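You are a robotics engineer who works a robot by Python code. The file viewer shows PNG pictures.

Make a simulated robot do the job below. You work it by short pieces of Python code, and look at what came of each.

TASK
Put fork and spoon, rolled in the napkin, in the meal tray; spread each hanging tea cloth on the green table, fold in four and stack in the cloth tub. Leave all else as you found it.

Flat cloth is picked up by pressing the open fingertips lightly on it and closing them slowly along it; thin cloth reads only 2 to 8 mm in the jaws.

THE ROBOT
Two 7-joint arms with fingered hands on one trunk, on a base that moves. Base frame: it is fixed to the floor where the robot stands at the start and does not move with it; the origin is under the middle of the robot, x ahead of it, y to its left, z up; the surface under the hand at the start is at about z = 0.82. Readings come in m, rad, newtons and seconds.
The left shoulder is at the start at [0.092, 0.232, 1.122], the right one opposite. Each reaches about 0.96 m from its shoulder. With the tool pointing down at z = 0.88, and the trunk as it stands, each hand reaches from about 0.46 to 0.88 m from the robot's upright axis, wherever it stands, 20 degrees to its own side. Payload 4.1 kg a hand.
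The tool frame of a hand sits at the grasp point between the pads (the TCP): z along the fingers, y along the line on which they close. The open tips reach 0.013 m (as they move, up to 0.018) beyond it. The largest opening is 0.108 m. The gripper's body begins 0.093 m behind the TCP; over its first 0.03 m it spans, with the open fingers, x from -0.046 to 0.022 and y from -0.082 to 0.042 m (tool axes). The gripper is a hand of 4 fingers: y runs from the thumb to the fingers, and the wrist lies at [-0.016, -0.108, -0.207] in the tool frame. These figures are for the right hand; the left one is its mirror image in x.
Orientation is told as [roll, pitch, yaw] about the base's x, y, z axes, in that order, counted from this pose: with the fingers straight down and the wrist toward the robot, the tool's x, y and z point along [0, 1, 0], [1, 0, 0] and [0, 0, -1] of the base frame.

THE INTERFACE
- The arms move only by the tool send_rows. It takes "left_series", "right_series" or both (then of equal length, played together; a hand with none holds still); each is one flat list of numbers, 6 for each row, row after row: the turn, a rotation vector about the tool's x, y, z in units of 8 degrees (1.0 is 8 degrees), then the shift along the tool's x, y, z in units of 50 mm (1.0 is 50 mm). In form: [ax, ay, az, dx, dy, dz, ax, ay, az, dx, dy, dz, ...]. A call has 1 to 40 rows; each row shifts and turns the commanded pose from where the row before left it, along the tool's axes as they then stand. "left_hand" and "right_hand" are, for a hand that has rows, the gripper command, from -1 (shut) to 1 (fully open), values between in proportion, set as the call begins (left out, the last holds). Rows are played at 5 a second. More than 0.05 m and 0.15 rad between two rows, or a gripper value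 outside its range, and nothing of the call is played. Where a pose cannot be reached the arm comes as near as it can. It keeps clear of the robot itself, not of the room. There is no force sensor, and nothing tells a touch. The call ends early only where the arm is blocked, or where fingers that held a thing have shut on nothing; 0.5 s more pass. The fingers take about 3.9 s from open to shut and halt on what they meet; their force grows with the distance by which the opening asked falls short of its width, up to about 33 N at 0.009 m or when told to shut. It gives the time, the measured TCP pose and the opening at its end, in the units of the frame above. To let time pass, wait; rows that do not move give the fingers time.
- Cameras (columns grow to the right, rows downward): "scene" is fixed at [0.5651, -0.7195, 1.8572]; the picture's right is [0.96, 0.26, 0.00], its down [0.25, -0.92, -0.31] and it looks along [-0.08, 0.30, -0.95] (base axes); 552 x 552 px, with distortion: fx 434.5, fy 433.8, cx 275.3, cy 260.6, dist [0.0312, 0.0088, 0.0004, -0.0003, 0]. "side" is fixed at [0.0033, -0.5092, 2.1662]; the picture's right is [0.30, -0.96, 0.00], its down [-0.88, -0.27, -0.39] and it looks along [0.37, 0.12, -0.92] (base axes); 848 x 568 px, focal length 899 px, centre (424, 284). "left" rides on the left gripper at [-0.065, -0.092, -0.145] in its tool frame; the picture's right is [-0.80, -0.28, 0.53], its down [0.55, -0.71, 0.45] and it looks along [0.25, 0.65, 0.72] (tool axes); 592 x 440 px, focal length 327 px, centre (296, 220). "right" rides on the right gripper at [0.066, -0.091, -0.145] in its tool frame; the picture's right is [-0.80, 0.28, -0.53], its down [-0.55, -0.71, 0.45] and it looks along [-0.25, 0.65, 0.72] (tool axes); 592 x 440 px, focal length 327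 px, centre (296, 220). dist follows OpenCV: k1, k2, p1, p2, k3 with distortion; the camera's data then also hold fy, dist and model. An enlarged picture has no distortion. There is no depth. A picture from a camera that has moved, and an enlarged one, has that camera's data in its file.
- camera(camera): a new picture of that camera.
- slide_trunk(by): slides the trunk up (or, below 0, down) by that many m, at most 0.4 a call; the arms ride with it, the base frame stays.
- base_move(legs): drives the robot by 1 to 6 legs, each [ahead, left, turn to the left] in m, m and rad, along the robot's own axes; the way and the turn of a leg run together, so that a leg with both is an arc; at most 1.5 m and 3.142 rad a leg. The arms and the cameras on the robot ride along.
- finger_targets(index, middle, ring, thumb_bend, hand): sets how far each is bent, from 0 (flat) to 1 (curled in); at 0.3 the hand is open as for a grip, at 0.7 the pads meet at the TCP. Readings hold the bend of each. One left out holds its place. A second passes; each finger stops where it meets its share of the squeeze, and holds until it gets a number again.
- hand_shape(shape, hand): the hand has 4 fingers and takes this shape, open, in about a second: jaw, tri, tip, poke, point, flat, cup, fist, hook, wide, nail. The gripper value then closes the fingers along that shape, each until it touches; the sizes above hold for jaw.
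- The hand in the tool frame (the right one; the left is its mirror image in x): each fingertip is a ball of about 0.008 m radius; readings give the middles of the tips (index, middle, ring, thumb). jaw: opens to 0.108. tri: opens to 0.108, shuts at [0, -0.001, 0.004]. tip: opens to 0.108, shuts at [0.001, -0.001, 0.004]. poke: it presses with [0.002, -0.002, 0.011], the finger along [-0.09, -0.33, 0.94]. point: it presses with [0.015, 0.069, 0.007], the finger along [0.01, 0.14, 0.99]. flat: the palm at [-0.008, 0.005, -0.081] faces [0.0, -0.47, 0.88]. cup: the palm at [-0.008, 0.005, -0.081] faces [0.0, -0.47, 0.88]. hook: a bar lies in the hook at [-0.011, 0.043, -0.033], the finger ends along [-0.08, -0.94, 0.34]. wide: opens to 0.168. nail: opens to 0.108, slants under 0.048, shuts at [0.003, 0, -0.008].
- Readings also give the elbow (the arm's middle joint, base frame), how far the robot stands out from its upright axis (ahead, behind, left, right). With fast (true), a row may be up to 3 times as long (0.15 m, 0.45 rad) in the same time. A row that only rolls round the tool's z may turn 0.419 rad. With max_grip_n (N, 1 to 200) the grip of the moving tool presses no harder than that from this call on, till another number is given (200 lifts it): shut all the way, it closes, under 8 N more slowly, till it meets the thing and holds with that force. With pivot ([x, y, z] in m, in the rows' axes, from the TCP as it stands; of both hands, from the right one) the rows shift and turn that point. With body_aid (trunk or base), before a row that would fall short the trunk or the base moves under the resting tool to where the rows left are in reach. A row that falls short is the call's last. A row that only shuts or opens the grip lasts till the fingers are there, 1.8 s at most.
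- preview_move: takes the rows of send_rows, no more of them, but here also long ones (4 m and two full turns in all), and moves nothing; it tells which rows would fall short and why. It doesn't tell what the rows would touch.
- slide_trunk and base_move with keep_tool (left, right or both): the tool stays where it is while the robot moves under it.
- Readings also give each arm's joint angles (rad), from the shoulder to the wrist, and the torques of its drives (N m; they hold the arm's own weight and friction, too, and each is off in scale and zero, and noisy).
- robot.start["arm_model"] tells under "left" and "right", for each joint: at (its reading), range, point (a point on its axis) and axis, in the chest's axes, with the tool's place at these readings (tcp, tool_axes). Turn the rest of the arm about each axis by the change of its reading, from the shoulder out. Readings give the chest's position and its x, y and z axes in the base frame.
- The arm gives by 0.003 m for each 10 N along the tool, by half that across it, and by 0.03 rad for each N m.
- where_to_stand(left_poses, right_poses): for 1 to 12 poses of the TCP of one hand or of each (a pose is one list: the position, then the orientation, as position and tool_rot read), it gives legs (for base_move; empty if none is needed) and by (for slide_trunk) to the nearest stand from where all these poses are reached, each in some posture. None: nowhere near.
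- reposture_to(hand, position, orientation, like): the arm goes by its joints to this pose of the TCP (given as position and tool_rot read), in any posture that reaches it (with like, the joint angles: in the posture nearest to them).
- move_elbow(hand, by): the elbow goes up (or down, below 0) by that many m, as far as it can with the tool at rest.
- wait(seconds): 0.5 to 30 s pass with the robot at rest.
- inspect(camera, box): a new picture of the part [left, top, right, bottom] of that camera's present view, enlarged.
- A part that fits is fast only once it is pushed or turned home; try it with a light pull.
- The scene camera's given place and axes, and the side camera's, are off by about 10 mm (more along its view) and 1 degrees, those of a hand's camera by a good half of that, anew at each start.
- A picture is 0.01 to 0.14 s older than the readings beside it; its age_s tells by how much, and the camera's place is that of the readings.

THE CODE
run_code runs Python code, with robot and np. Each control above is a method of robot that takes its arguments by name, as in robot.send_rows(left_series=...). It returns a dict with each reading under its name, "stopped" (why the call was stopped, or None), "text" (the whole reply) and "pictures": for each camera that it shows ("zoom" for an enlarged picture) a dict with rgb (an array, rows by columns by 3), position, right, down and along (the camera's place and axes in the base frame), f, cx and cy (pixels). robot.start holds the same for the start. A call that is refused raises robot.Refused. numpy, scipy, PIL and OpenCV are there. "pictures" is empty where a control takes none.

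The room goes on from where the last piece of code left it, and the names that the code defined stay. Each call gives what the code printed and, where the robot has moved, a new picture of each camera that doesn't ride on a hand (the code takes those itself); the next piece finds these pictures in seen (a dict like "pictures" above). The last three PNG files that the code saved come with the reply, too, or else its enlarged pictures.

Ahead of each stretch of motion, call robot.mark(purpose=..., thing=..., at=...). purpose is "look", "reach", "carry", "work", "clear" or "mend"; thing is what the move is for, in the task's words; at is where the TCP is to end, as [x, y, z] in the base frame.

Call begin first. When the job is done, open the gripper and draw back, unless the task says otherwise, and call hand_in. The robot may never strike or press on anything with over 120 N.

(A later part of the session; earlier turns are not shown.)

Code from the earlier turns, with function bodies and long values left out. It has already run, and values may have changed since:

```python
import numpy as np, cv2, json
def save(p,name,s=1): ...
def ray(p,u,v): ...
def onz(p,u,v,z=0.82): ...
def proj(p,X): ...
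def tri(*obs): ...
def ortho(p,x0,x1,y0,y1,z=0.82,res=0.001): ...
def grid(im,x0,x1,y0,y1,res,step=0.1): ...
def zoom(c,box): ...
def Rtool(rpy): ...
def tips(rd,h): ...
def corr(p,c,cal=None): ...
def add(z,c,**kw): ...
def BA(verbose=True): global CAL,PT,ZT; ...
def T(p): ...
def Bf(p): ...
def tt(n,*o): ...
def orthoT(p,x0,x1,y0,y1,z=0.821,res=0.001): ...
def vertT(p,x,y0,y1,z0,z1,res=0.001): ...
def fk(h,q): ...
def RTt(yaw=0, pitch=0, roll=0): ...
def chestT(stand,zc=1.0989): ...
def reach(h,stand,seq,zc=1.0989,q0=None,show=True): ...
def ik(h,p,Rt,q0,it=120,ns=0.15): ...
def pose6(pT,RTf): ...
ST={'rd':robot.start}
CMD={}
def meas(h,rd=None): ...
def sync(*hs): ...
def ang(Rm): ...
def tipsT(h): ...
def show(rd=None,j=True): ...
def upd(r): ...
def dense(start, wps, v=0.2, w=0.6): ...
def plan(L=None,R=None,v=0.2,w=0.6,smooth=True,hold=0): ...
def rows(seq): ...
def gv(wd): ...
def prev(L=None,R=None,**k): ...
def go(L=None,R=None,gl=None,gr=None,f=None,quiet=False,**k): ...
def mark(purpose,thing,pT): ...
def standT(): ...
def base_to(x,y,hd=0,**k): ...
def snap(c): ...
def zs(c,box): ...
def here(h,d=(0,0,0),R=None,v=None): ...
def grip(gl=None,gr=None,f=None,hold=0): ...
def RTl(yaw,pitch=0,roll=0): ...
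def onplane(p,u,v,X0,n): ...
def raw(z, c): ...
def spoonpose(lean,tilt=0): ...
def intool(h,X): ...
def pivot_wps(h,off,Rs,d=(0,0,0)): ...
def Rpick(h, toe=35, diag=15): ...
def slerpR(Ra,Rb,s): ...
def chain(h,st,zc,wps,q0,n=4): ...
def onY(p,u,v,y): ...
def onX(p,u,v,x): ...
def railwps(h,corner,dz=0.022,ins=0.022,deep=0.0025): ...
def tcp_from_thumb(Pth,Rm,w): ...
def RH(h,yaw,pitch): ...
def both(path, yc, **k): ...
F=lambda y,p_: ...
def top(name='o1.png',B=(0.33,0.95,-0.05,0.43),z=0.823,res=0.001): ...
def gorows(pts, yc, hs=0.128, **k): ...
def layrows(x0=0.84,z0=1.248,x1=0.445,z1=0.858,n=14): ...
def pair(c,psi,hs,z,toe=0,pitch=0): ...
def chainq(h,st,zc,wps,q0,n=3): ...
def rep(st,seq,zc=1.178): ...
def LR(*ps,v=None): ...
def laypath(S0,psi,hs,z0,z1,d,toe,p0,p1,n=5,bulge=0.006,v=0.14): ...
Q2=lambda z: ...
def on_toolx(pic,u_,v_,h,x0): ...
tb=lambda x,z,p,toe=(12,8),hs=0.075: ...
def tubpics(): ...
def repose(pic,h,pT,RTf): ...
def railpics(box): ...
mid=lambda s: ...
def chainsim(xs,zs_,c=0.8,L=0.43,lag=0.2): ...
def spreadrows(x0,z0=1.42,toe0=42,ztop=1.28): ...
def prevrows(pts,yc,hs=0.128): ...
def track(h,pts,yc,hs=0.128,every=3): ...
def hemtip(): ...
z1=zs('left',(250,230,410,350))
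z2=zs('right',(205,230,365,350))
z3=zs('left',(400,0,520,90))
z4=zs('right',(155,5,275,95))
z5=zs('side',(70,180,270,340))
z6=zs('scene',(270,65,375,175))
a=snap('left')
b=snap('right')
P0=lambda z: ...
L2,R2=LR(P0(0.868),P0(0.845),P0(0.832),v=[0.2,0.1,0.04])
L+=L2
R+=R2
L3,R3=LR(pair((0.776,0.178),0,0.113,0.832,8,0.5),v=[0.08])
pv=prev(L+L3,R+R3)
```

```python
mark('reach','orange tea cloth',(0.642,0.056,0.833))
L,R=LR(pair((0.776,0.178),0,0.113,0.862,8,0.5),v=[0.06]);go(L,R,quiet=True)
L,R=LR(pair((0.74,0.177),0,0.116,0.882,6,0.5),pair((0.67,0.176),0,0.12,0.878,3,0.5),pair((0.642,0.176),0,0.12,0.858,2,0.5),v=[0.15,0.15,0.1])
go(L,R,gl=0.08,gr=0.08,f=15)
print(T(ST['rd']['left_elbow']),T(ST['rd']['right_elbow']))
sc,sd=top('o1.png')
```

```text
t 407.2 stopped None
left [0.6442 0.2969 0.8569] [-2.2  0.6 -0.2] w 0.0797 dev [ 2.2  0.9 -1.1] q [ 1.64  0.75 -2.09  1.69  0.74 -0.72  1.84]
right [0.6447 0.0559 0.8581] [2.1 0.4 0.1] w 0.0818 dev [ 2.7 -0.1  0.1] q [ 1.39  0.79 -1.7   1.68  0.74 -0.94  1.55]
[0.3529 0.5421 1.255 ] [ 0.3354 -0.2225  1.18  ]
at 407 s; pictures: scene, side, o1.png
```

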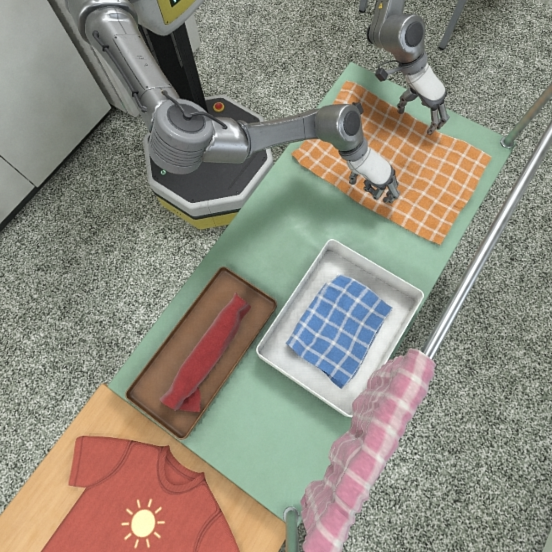

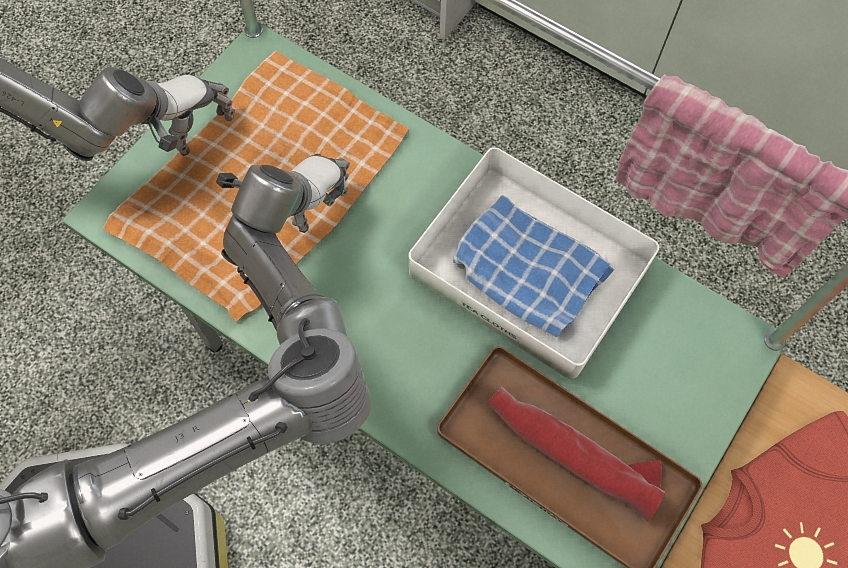

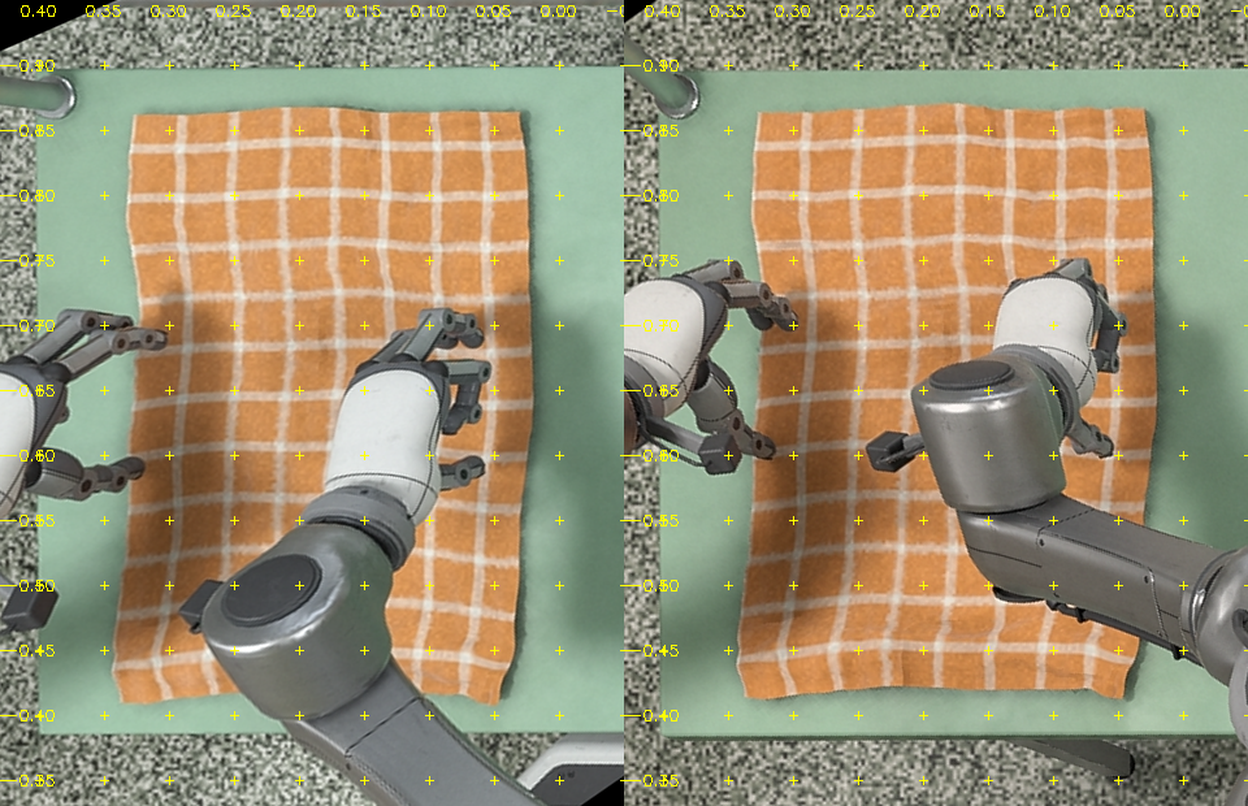

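```python
sync()
M1=(0.642,0.175)
L,R=LR(pair(M1,0,0.12,0.8318,2,0.5),v=[0.04]);go(L,R)
mark('work','orange tea cloth',(0.642,0.055,0.88))
grip(0,0,f=15,hold=2)
L,R=LR(pair(M1,0,0.121,0.88,2,0.5),v=[0.07]);go(L,R)
sc,sd=top('o1.png')
save(np.hstack([snap('left')['rgb'],snap('right')['rgb']]),'o2.png',1.3)
```

```text
t 408.5 stopped None
left [0.6417 0.2945 0.833 ] [-1.6  0.7 -0.1] w 0.0799 dev [-0.3 -0.5  1.2] q [ 1.59  0.73 -2.08  1.66  0.7  -0.74  1.87]
right [0.6415 0.0557 0.8332] [2.2 0.6 0. ] w 0.0818 dev [-0.5  0.7  1.4] q [ 1.34  0.77 -1.7   1.65  0.69 -0.93  1.56]
t 413.2 stopped None
left [0.6412 0.2945 0.8338] [-1.6  0.6 -0.2] w 0.0 dev [-0.8 -0.5  2. ] q [ 1.59  0.72 -2.08  1.66  0.7  -0.74  1.87]
right [0.6414 0.0564 0.8354] [2.2 0.5 0.1] w 0.0 dev [-0.6  1.4  3.6] q [ 1.35  0.77 -1.7   1.65  0.7  -0.92  1.56]
t 414.6 stopped None
left [0.6414 0.2948 0.8807] [-1.6  0.6 -0.2] w 0.0 dev [-0.6 -1.2  0.7] q [ 1.68  0.77 -2.08  1.73  0.79 -0.75  1.82]
right [0.6406 0.0545 0.8796] [2.1 0.5 0.1] w 0.0 dev [-1.4  0.5 -0.4] q [ 1.42  0.82 -1.69  1.72  0.78 -0.96  1.54]
at 415 s; pictures: scene, side, o1.png, o2.png
```

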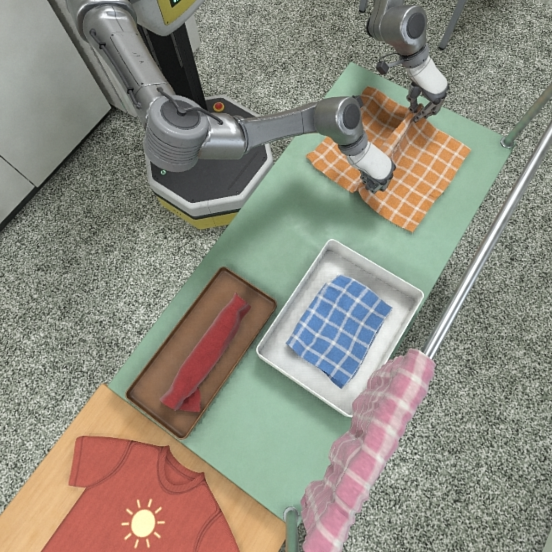

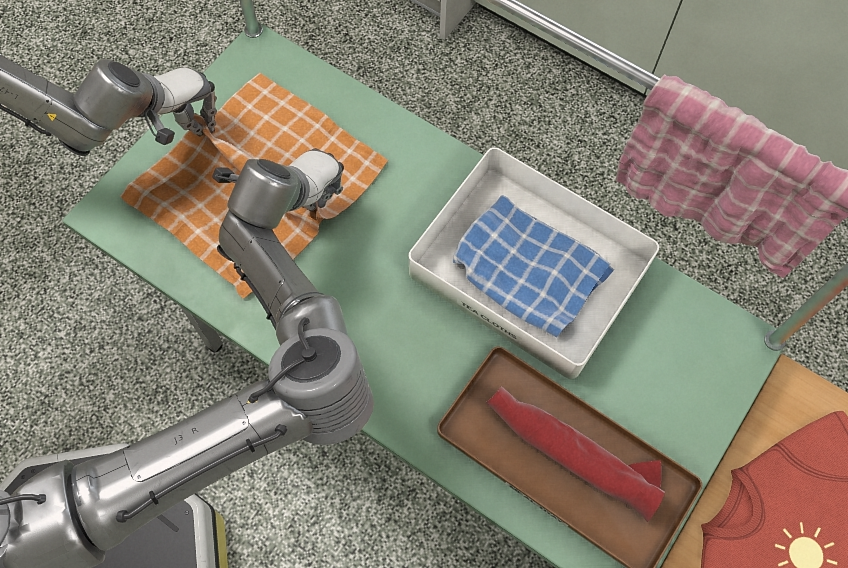

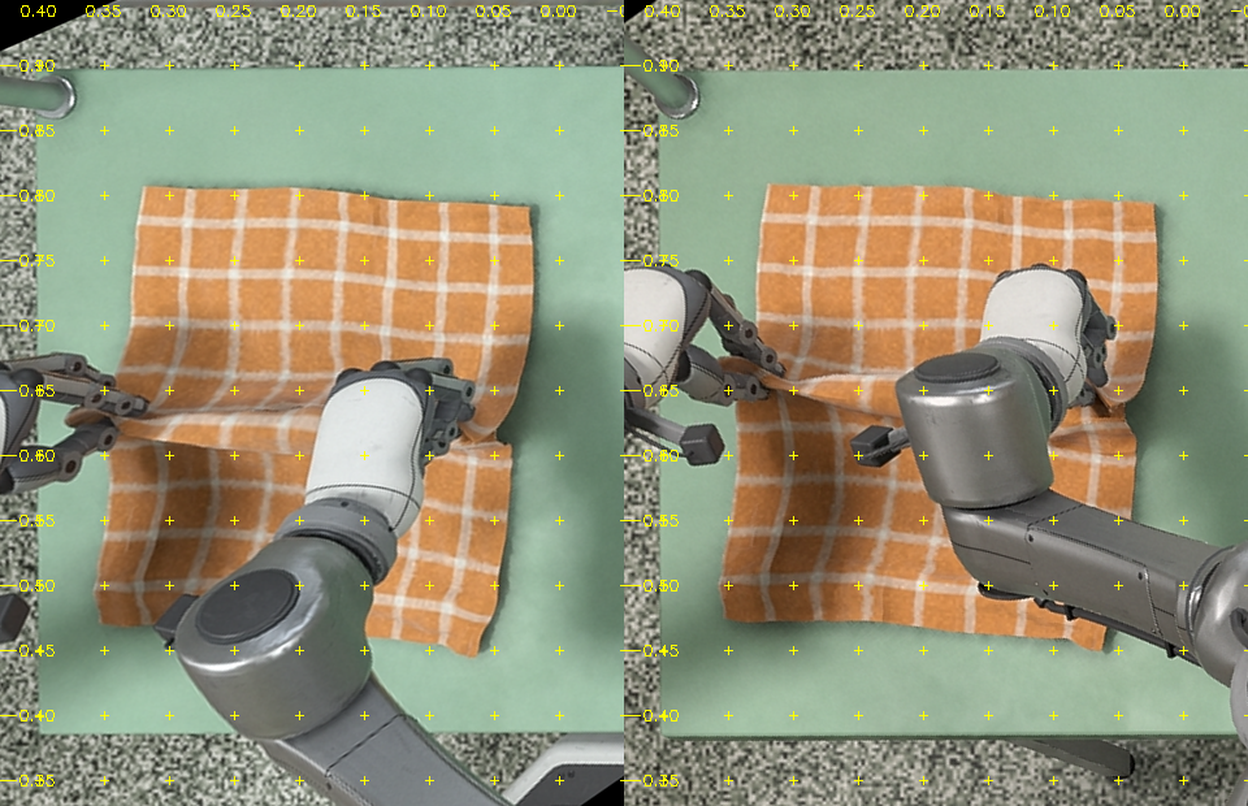

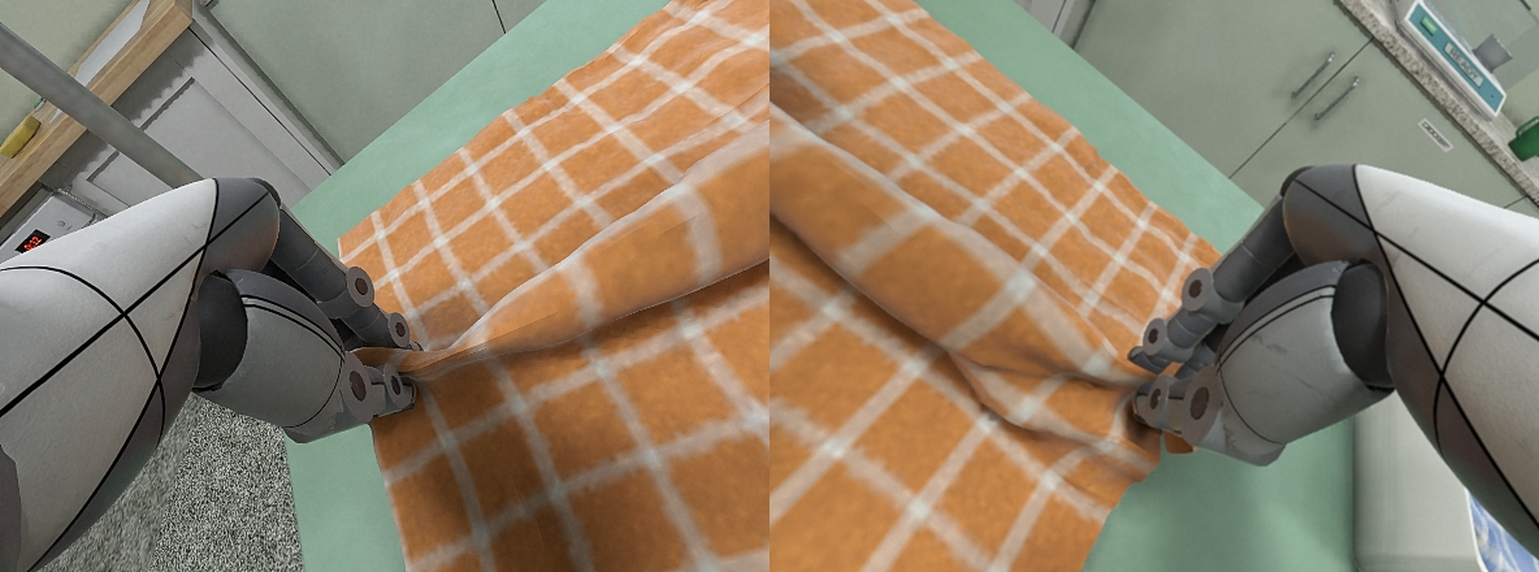

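```python
psi=-34;C=np.array([0.64,0.095]);u=np.array([np.cos(np.radians(psi)),np.sin(np.radians(psi))]);lat=np.array([-u[1],u[0]])
S0=C+0.095*u
mark('work','orange tea cloth',pair(S0,psi,0.122,1.05)[1][0])
L,R=LR(pair((0.644,0.173),-2,0.122,0.97,3,3),pair((0.665,0.135),-13,0.122,1.04,5,10),pair(S0,psi,0.122,1.05,6,20),v=[0.15,0.15,0.13])
pv=prev(L,R)
if 'every row is in reach' in pv['text']: go(L,R,w=0.4)
a=zs('scene',(325,125,485,245));b=zs('side',(270,35,450,260));save(np.hstack([a['rgb'],b['rgb'][:552]]),'o1.png')
pl,pr=snap('left'),snap('right');save(np.hstack([pl['rgb'],pr['rgb']]),'o2.png',1.3)
```

```text
12 rows: every row is in reach
left fingertips at the last pose, as now bent (base frame): [[0.785, -0.123, 1.047], [0.804, -0.113, 1.047], [0.801, -0.075, 1.116], [0.788, -0.109, 1.044]]
right fingertips at the last pose, as now bent (base frame): [[0.606, -0.254, 1.046], [0.589, -0.268, 1.046], [0.558, -0.258, 1.115], [0.59, -0.252, 1.042]]
t 417.8 stopped None
left [0.7887 0.1413 1.0513] [-39.9  19.7   0.2] w 0.0 dev [ 1.7 -1.7  1.3] q [ 1.95  0.37 -2.5   1.06  1.25  0.22  1.33]
right [ 0.6493 -0.0586  1.0496] [-28.2  20.2  -0.1] w 0.0 dev [-1.3  0.7 -0.4] q [ 1.59  1.02 -1.67  1.94  0.66 -1.47  1.94]
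at 419 s; pictures: scene, side, o1.png, o2.png
```

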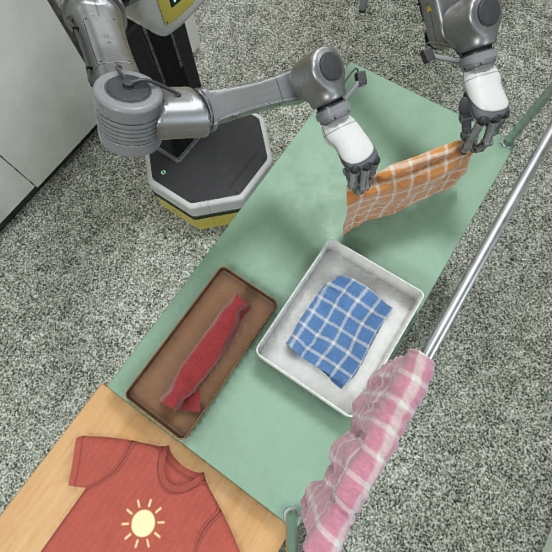

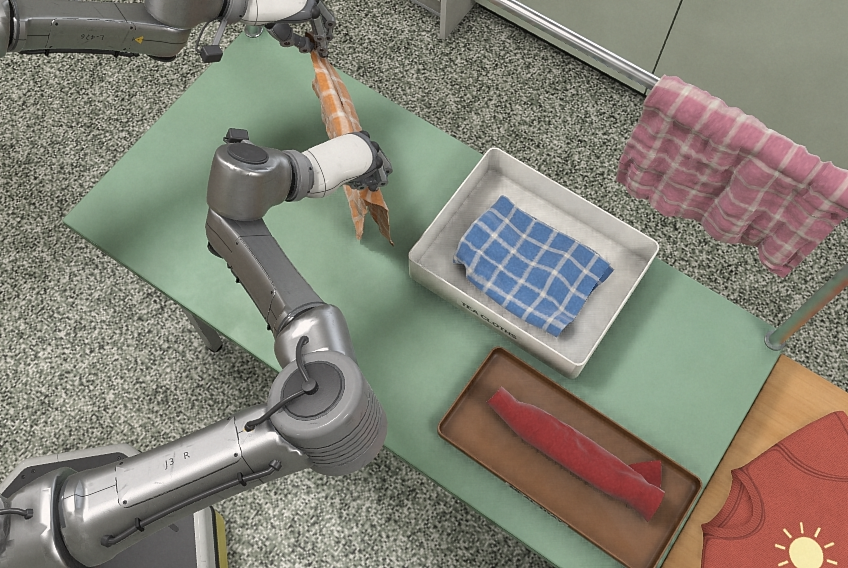

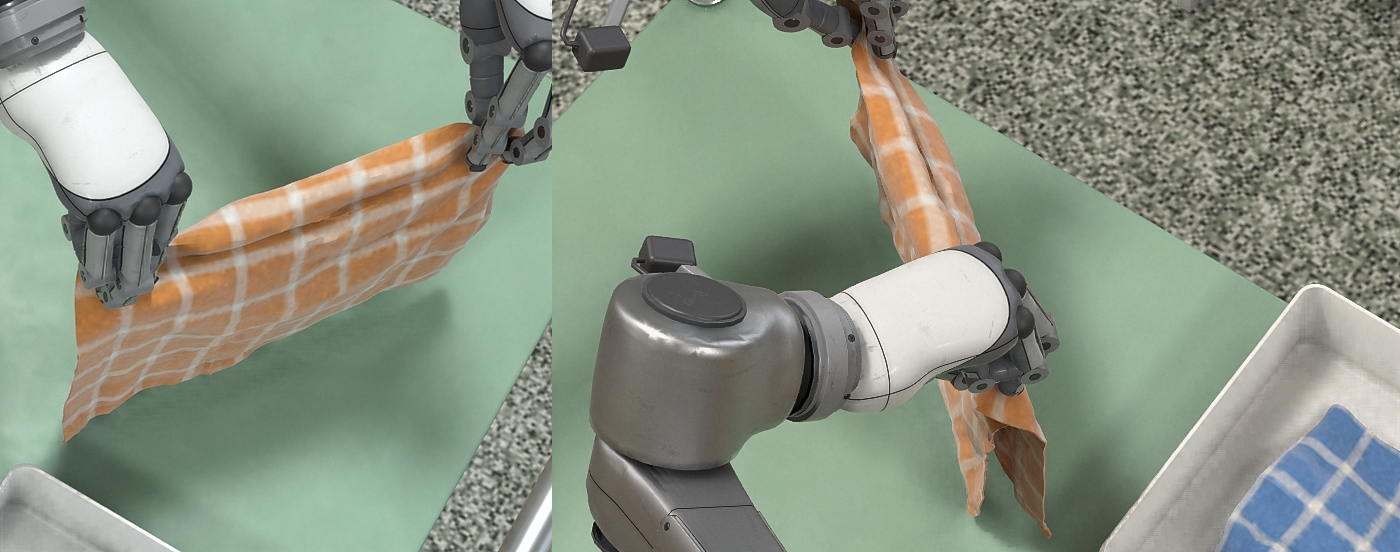

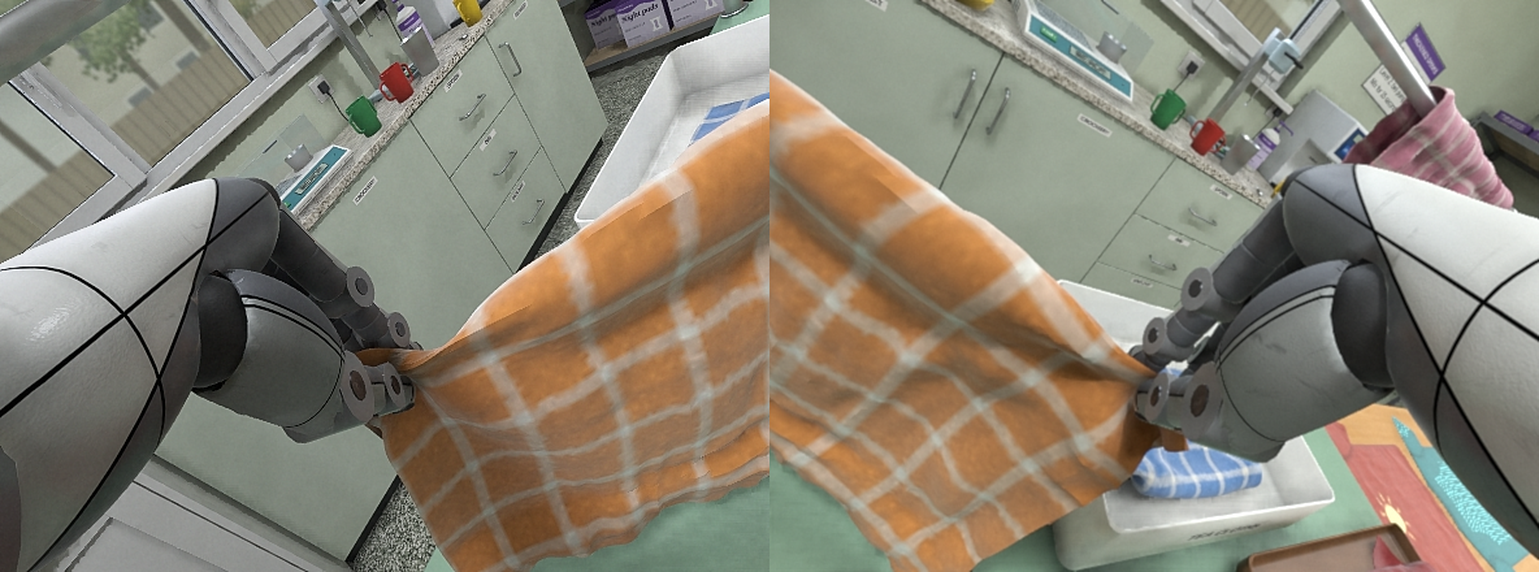

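```python
show()
a=zs('scene',(325,185,385,245));b=zs('side',(325,180,433,252));save(np.hstack([a['rgb'],b['rgb'][:552]]),'o1.png')
pl,pr=snap('left'),snap('right');save(np.hstack([pl['rgb'],pr['rgb']]),'o2.png',1.3)
```

```text
t 417.8 stopped None
left [0.7887 0.1413 1.0513] [-39.9  19.7   0.2] w 0.0 dev [ 1.7 -1.7  1.3] q [ 1.95  0.37 -2.5   1.06  1.25  0.22  1.33]
right [ 0.6493 -0.0586  1.0496] [-28.2  20.2  -0.1] w 0.0 dev [-1.3  0.7 -0.4] q [ 1.59  1.02 -1.67  1.94  0.66 -1.47  1.94]
at 420 s; pictures: o1.png, o2.png
```

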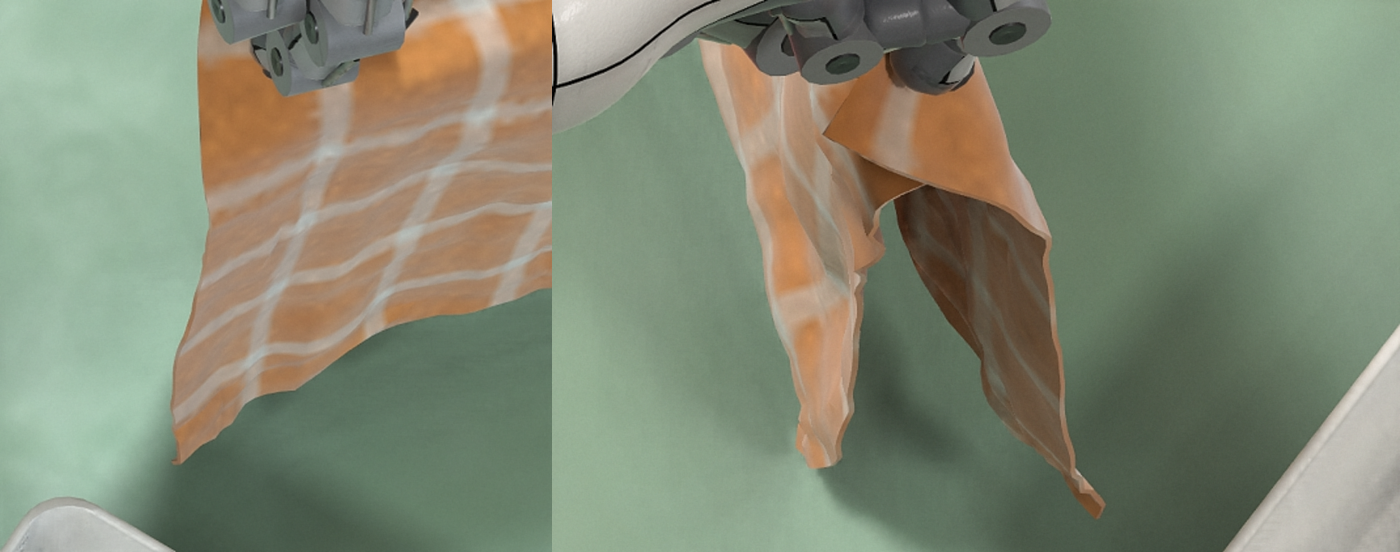

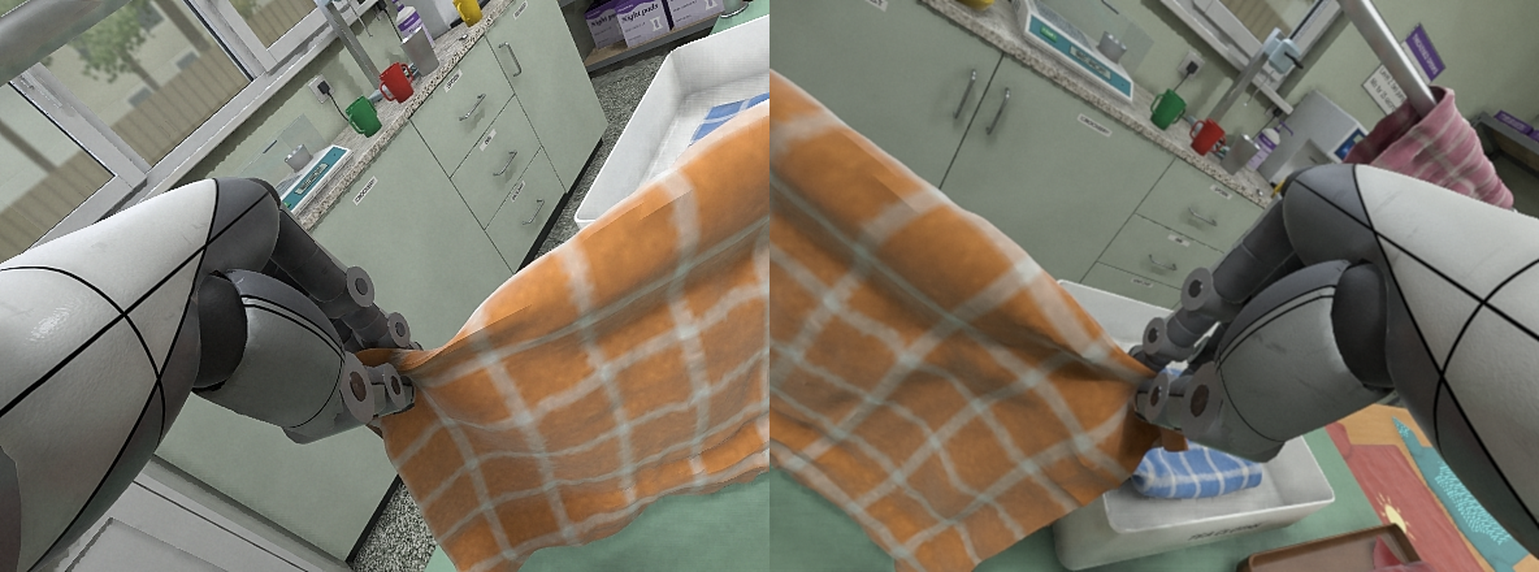

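```python
f1=tt('far corner',(a,178,463),(b,1100-552,517));print((f1[:2]-S0)@u,(f1[:2]-S0)@lat)
for z in (0.825,0.835,0.85):
    p=T(onz(b,820-552,468,z));print(z,p,(p[:2]-S0)@u,(p[:2]-S0)@lat)
# near-half hem seen from both hands
for n_,pic,uv in (('L hem',pl,(600/1.3,541/1.3)),('L hem2',pl,(705/1.3,490/1.3)),('R hem',pr,((850-770)/1.3,510/1.3))):
    for z in (0.83,0.85):
        p=T(onz(pic,*uv,z));print(n_,z,round((p[:2]-S0)@u,3),round((p[:2]-S0)@lat,3))
L,R=laypath(S0,psi,0.122,1.03,0.843,0.205,6,20,15)
for h,w in (('left',L),('right',R)): chain(h,standT(),1.18,[CMD[h]]+[x[:2] for x in w],ST['rd'][h+'_joint angles'])
pv=prev(L,R)
```

```text
far corner [ 0.6554 -0.0919  0.8563] [0.0007, 0.0007]
0.022306731182317366 -0.14633719077207719
0.825 [ 0.6421 -0.0281  0.825 ] -0.024431482833009322 -0.10094111963907418
0.835 [ 0.6385 -0.0315  0.835 ] -0.025486227785797892 -0.10571511218966427
0.85 [ 0.6332 -0.0366  0.85  ] -0.027068345214980905 -0.11287610101554955
L hem 0.83 0.006 0.101
L hem 0.85 -0.003 0.099
L hem2 0.83 0.002 0.027
L hem2 0.85 -0.007 0.03
R hem 0.83 -0.006 -0.045
R hem 0.85 -0.015 -0.046
   left [0.787 0.143 1.05 ] err 0.000 [ 1.86  0.39 -2.42  0.93  0.82  0.25  1.68] elb [0.36 0.4  1.3 ] wr [0.67 0.27 1.21]
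   left [0.787 0.143 1.03 ] err 0.000 [ 1.77  0.42 -2.28  0.85  0.47  0.25  1.9 ] elb [0.37 0.42 1.27] wr [0.67 0.27 1.19]
   left [0.753  0.1659 0.9961] err 0.000 [ 1.74  0.56 -2.11  1.19  0.84 -0.01  1.35] elb [0.36 0.47 1.27] wr [0.63 0.29 1.16]
   left [0.719  0.1889 0.9609] err 0.000 [ 1.27  0.64 -1.24  1.4   0.96 -0.6   0.56] elb [0.35 0.54 1.13] wr [0.6  0.31 1.12]
   left [0.685  0.2118 0.9235] err 0.000 [ 1.05  0.63 -1.02  1.53  0.83 -0.74  0.48] elb [0.32 0.56 1.06] wr [0.57 0.33 1.09]
   left [0.651  0.2347 0.8839] err 0.000 [ 0.92  0.66 -0.96  1.63  0.75 -0.77  0.47] elb [0.29 0.58 1.02] wr [0.54 0.35 1.05]
   left [0.617  0.2577 0.843 ] err 0.000 [ 0.79  0.69 -0.94  1.71  0.68 -0.77  0.47] elb [0.26 0.61 0.99] wr [0.51 0.37 1.01]
   right [ 0.6505 -0.0593  1.05  ] err 0.000 [ 1.42  0.98 -1.45  1.88  0.6  -1.52  1.79] elb [ 0.3  -0.27  1.22] wr [0.49 0.01 1.21]
   right [ 0.6505 -0.0593  1.03  ] err 0.000 [ 1.2   0.9  -1.18  1.85  0.45 -1.62  1.64] elb [ 0.3  -0.27  1.15] wr [0.49 0.01 1.19]
   right [ 0.6165 -0.0363  0.9961] err 0.000 [ 1.07  0.83 -1.1   1.93  0.35 -1.73  1.63] elb [ 0.29 -0.26  1.1 ] wr [0.46 0.03 1.16]
   right [ 0.5826 -0.0134  0.9609] err 0.000 [ 0.93  0.72 -1.01  1.98  0.21 -1.83  1.58] elb [ 0.28 -0.24  1.04] wr [0.43 0.05 1.12]
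   right [0.5486 0.0095 0.9235] err 0.000 [ 0.67  0.43 -0.76  1.96 -0.15 -1.89  1.27] elb [ 0.23 -0.17  0.92] wr [0.4  0.07 1.09]
   right [0.5146 0.0324 0.8839] err 0.000 [ 0.4   0.01 -0.49  1.9  -0.59 -1.71  0.85] elb [ 0.14 -0.03  0.84] wr [0.36 0.09 1.05]
   right [0.4806 0.0554 0.843 ] err 0.000 [ 0.28 -0.05 -0.55  1.9  -0.68 -1.65  0.89] elb [ 0.1  -0.02  0.82] wr [0.33 0.12 1.01]
13 rows: every row is in reach
left fingertips at the last pose, as now bent (base frame): [[0.659, 0.039, 0.839], [0.678, 0.05, 0.84], [0.679, 0.083, 0.911], [0.663, 0.054, 0.837]]
right fingertips at the last pose, as now bent (base frame): [[0.481, -0.092, 0.838], [0.462, -0.106, 0.838], [0.438, -0.101, 0.909], [0.466, -0.09, 0.836]]
at 420 s; pictures: scene, side
```

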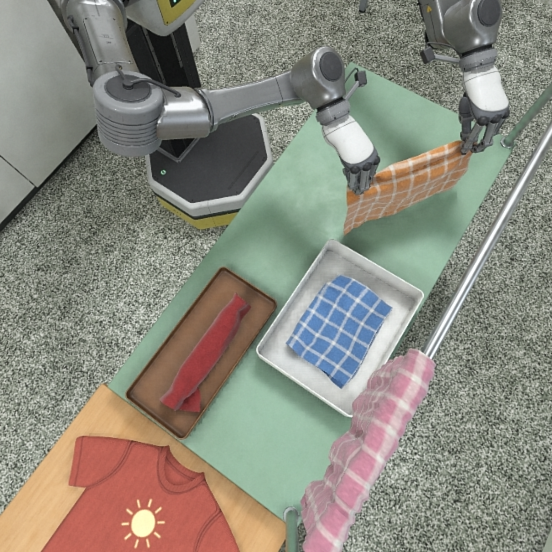

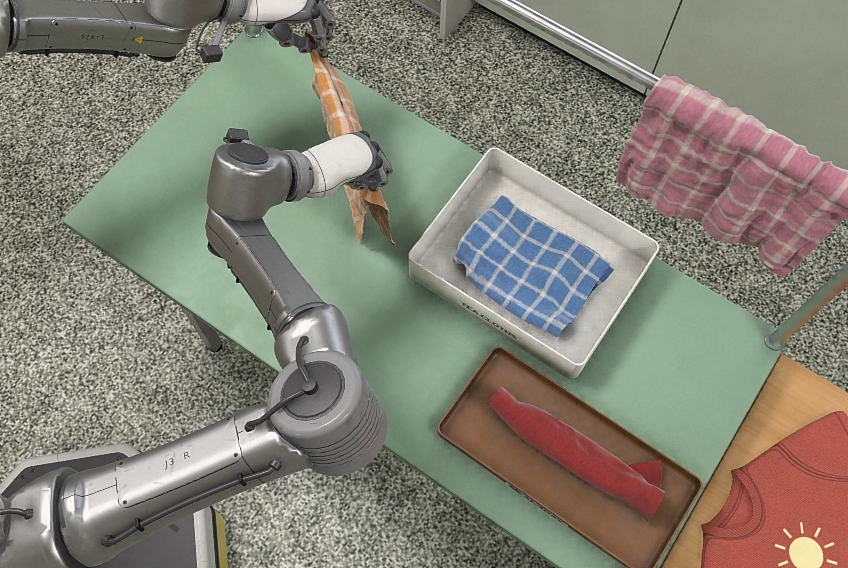

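```python
L,R=laypath(S0-0.008*u,psi,0.122,1.036,0.843,0.205,6,20,14,bulge=0.008)
mark('work','orange tea cloth',R[-1][0])
pv=prev(L,R)
if 'every row is in reach' in pv['text']: go(L,R)
print(T(ST['rd']['left_elbow']),T(ST['rd']['right_elbow']))
BB=(0.36,0.90,-0.15,0.38)
sc,sd=top('o1.png',B=BB)
pl,pr=snap('left'),snap('right');save(np.hstack([pl['rgb'],pr['rgb']]),'o2.png',1.3)
```

```text
13 rows: every row is in reach
left fingertips at the last pose, as now bent (base frame): [[0.654, 0.046, 0.839], [0.673, 0.057, 0.839], [0.675, 0.088, 0.911], [0.658, 0.061, 0.837]]
right fingertips at the last pose, as now bent (base frame): [[0.476, -0.086, 0.838], [0.457, -0.099, 0.838], [0.434, -0.095, 0.909], [0.461, -0.084, 0.836]]
t 423.3 stopped None
left [0.6104 0.2617 0.8433] [-39.6  14.    0.1] w 0.0 dev [ 0.  -0.5  0.3] q [ 1.2   0.9  -1.63  1.73  0.36 -0.42  1.24]
right [0.4733 0.0606 0.8421] [-28.3  14.1   0. ] w 0.0 dev [-0.7  0.7 -0.9] q [ 1.3   0.7  -1.82  2.19  0.47 -1.83  2.42]
[0.3055 0.6307 1.133 ] [ 0.3389 -0.2013  1.131 ]
at 423 s; pictures: scene, side, o1.png, o2.png
```

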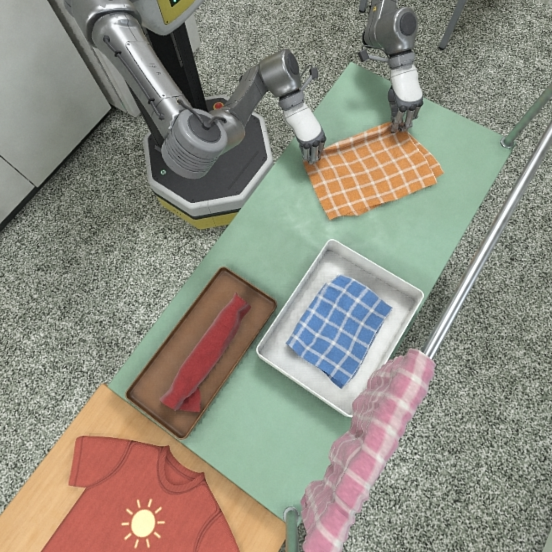

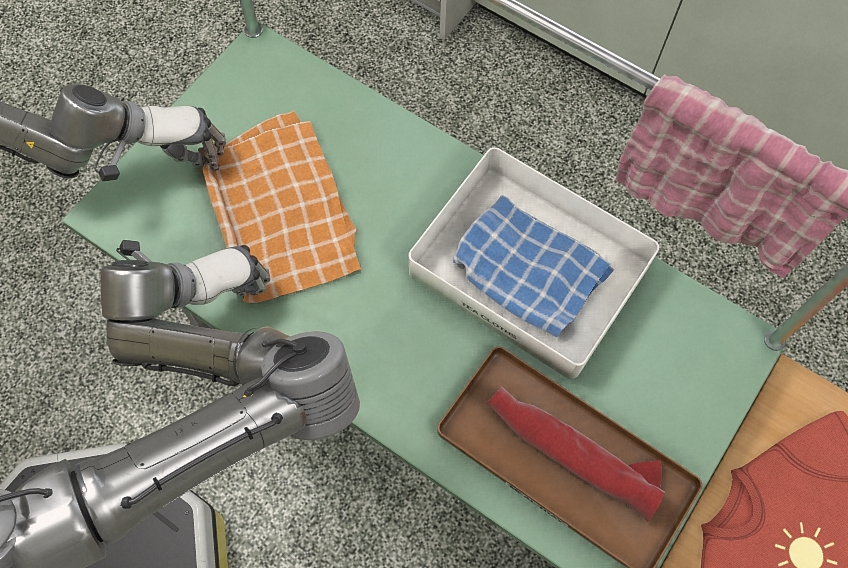

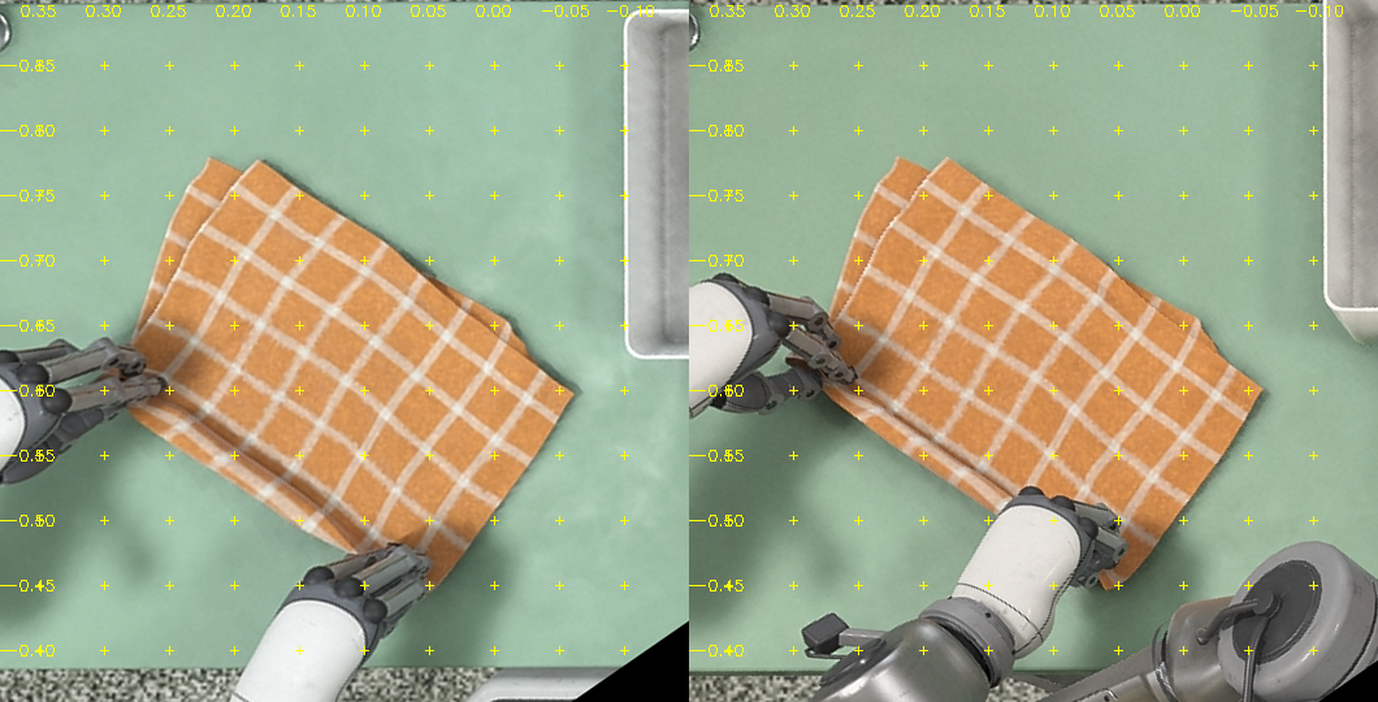

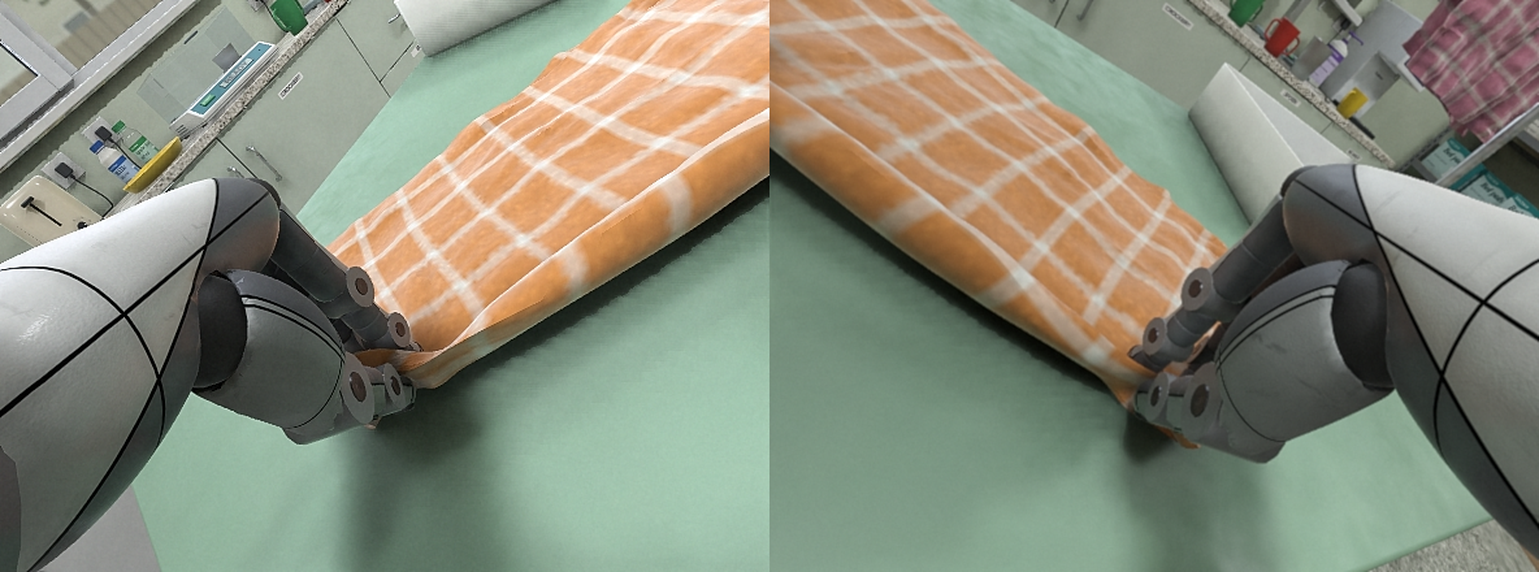

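```python
mark('clear','orange tea cloth',CMD['right'][0]+[0,0,0.04])
u3=np.array([*u,0])
go([here('left',(0,0,0.003))],[here('right',(0,0,0.003))],gl=0.085,gr=0.085,hold=2,quiet=True)
L=[here('left',-0.010*u3+[0,0,0.004],RTt(-40,11),0.05),here('left',-0.012*u3+[0,0,0.045],RTt(-38,5),0.1)]
R=[here('right',-0.010*u3+[0,0,0.004],RTt(-27,11),0.05),here('right',-0.012*u3+[0,0,0.045],RTt(-22,5),0.1)]
pv=prev(L,R)
if 'every row is in reach' in pv['text']: go(L,R)
sc,sd=top('o1.png',B=BB,z=0.825)
B2=(0.56,0.82,-0.10,0.26)
s2=zs('scene',(320,130,460,240));d2=zs('side',(250,100,390,290))
save(np.vstack([grid(orthoT(p,*B2,z=0.824,res=0.0004),*B2,0.0004,0.02) for p in (s2,d2)]),'o2.png',1.0)
```

```text
4 rows: every row is in reach
left fingertips at the last pose, as now bent (base frame): [[0.674, 0.018, 0.89], [0.69, 0.028, 0.892], [0.67, 0.09, 0.95], [0.631, 0.11, 0.884]]
right fingertips at the last pose, as now bent (base frame): [[0.505, -0.108, 0.89], [0.492, -0.122, 0.89], [0.433, -0.094, 0.949], [0.418, -0.054, 0.883]]
t 426.3 stopped None
left [0.6006 0.2678 0.8911] [-37.7   5.    0.3] w 0.0871 dev [ 0.1 -1.1  0.1] q [ 1.48  0.92 -1.83  1.83  0.72 -0.5   1.17]
right [0.4628 0.0676 0.89  ] [-22.    5.3   0.1] w 0.0826 dev [-1.2  1.1 -1. ] q [ 1.38  0.81 -1.71  2.3   0.63 -1.7   2.27]
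at 426 s; pictures: scene, side, o1.png, o2.png
```

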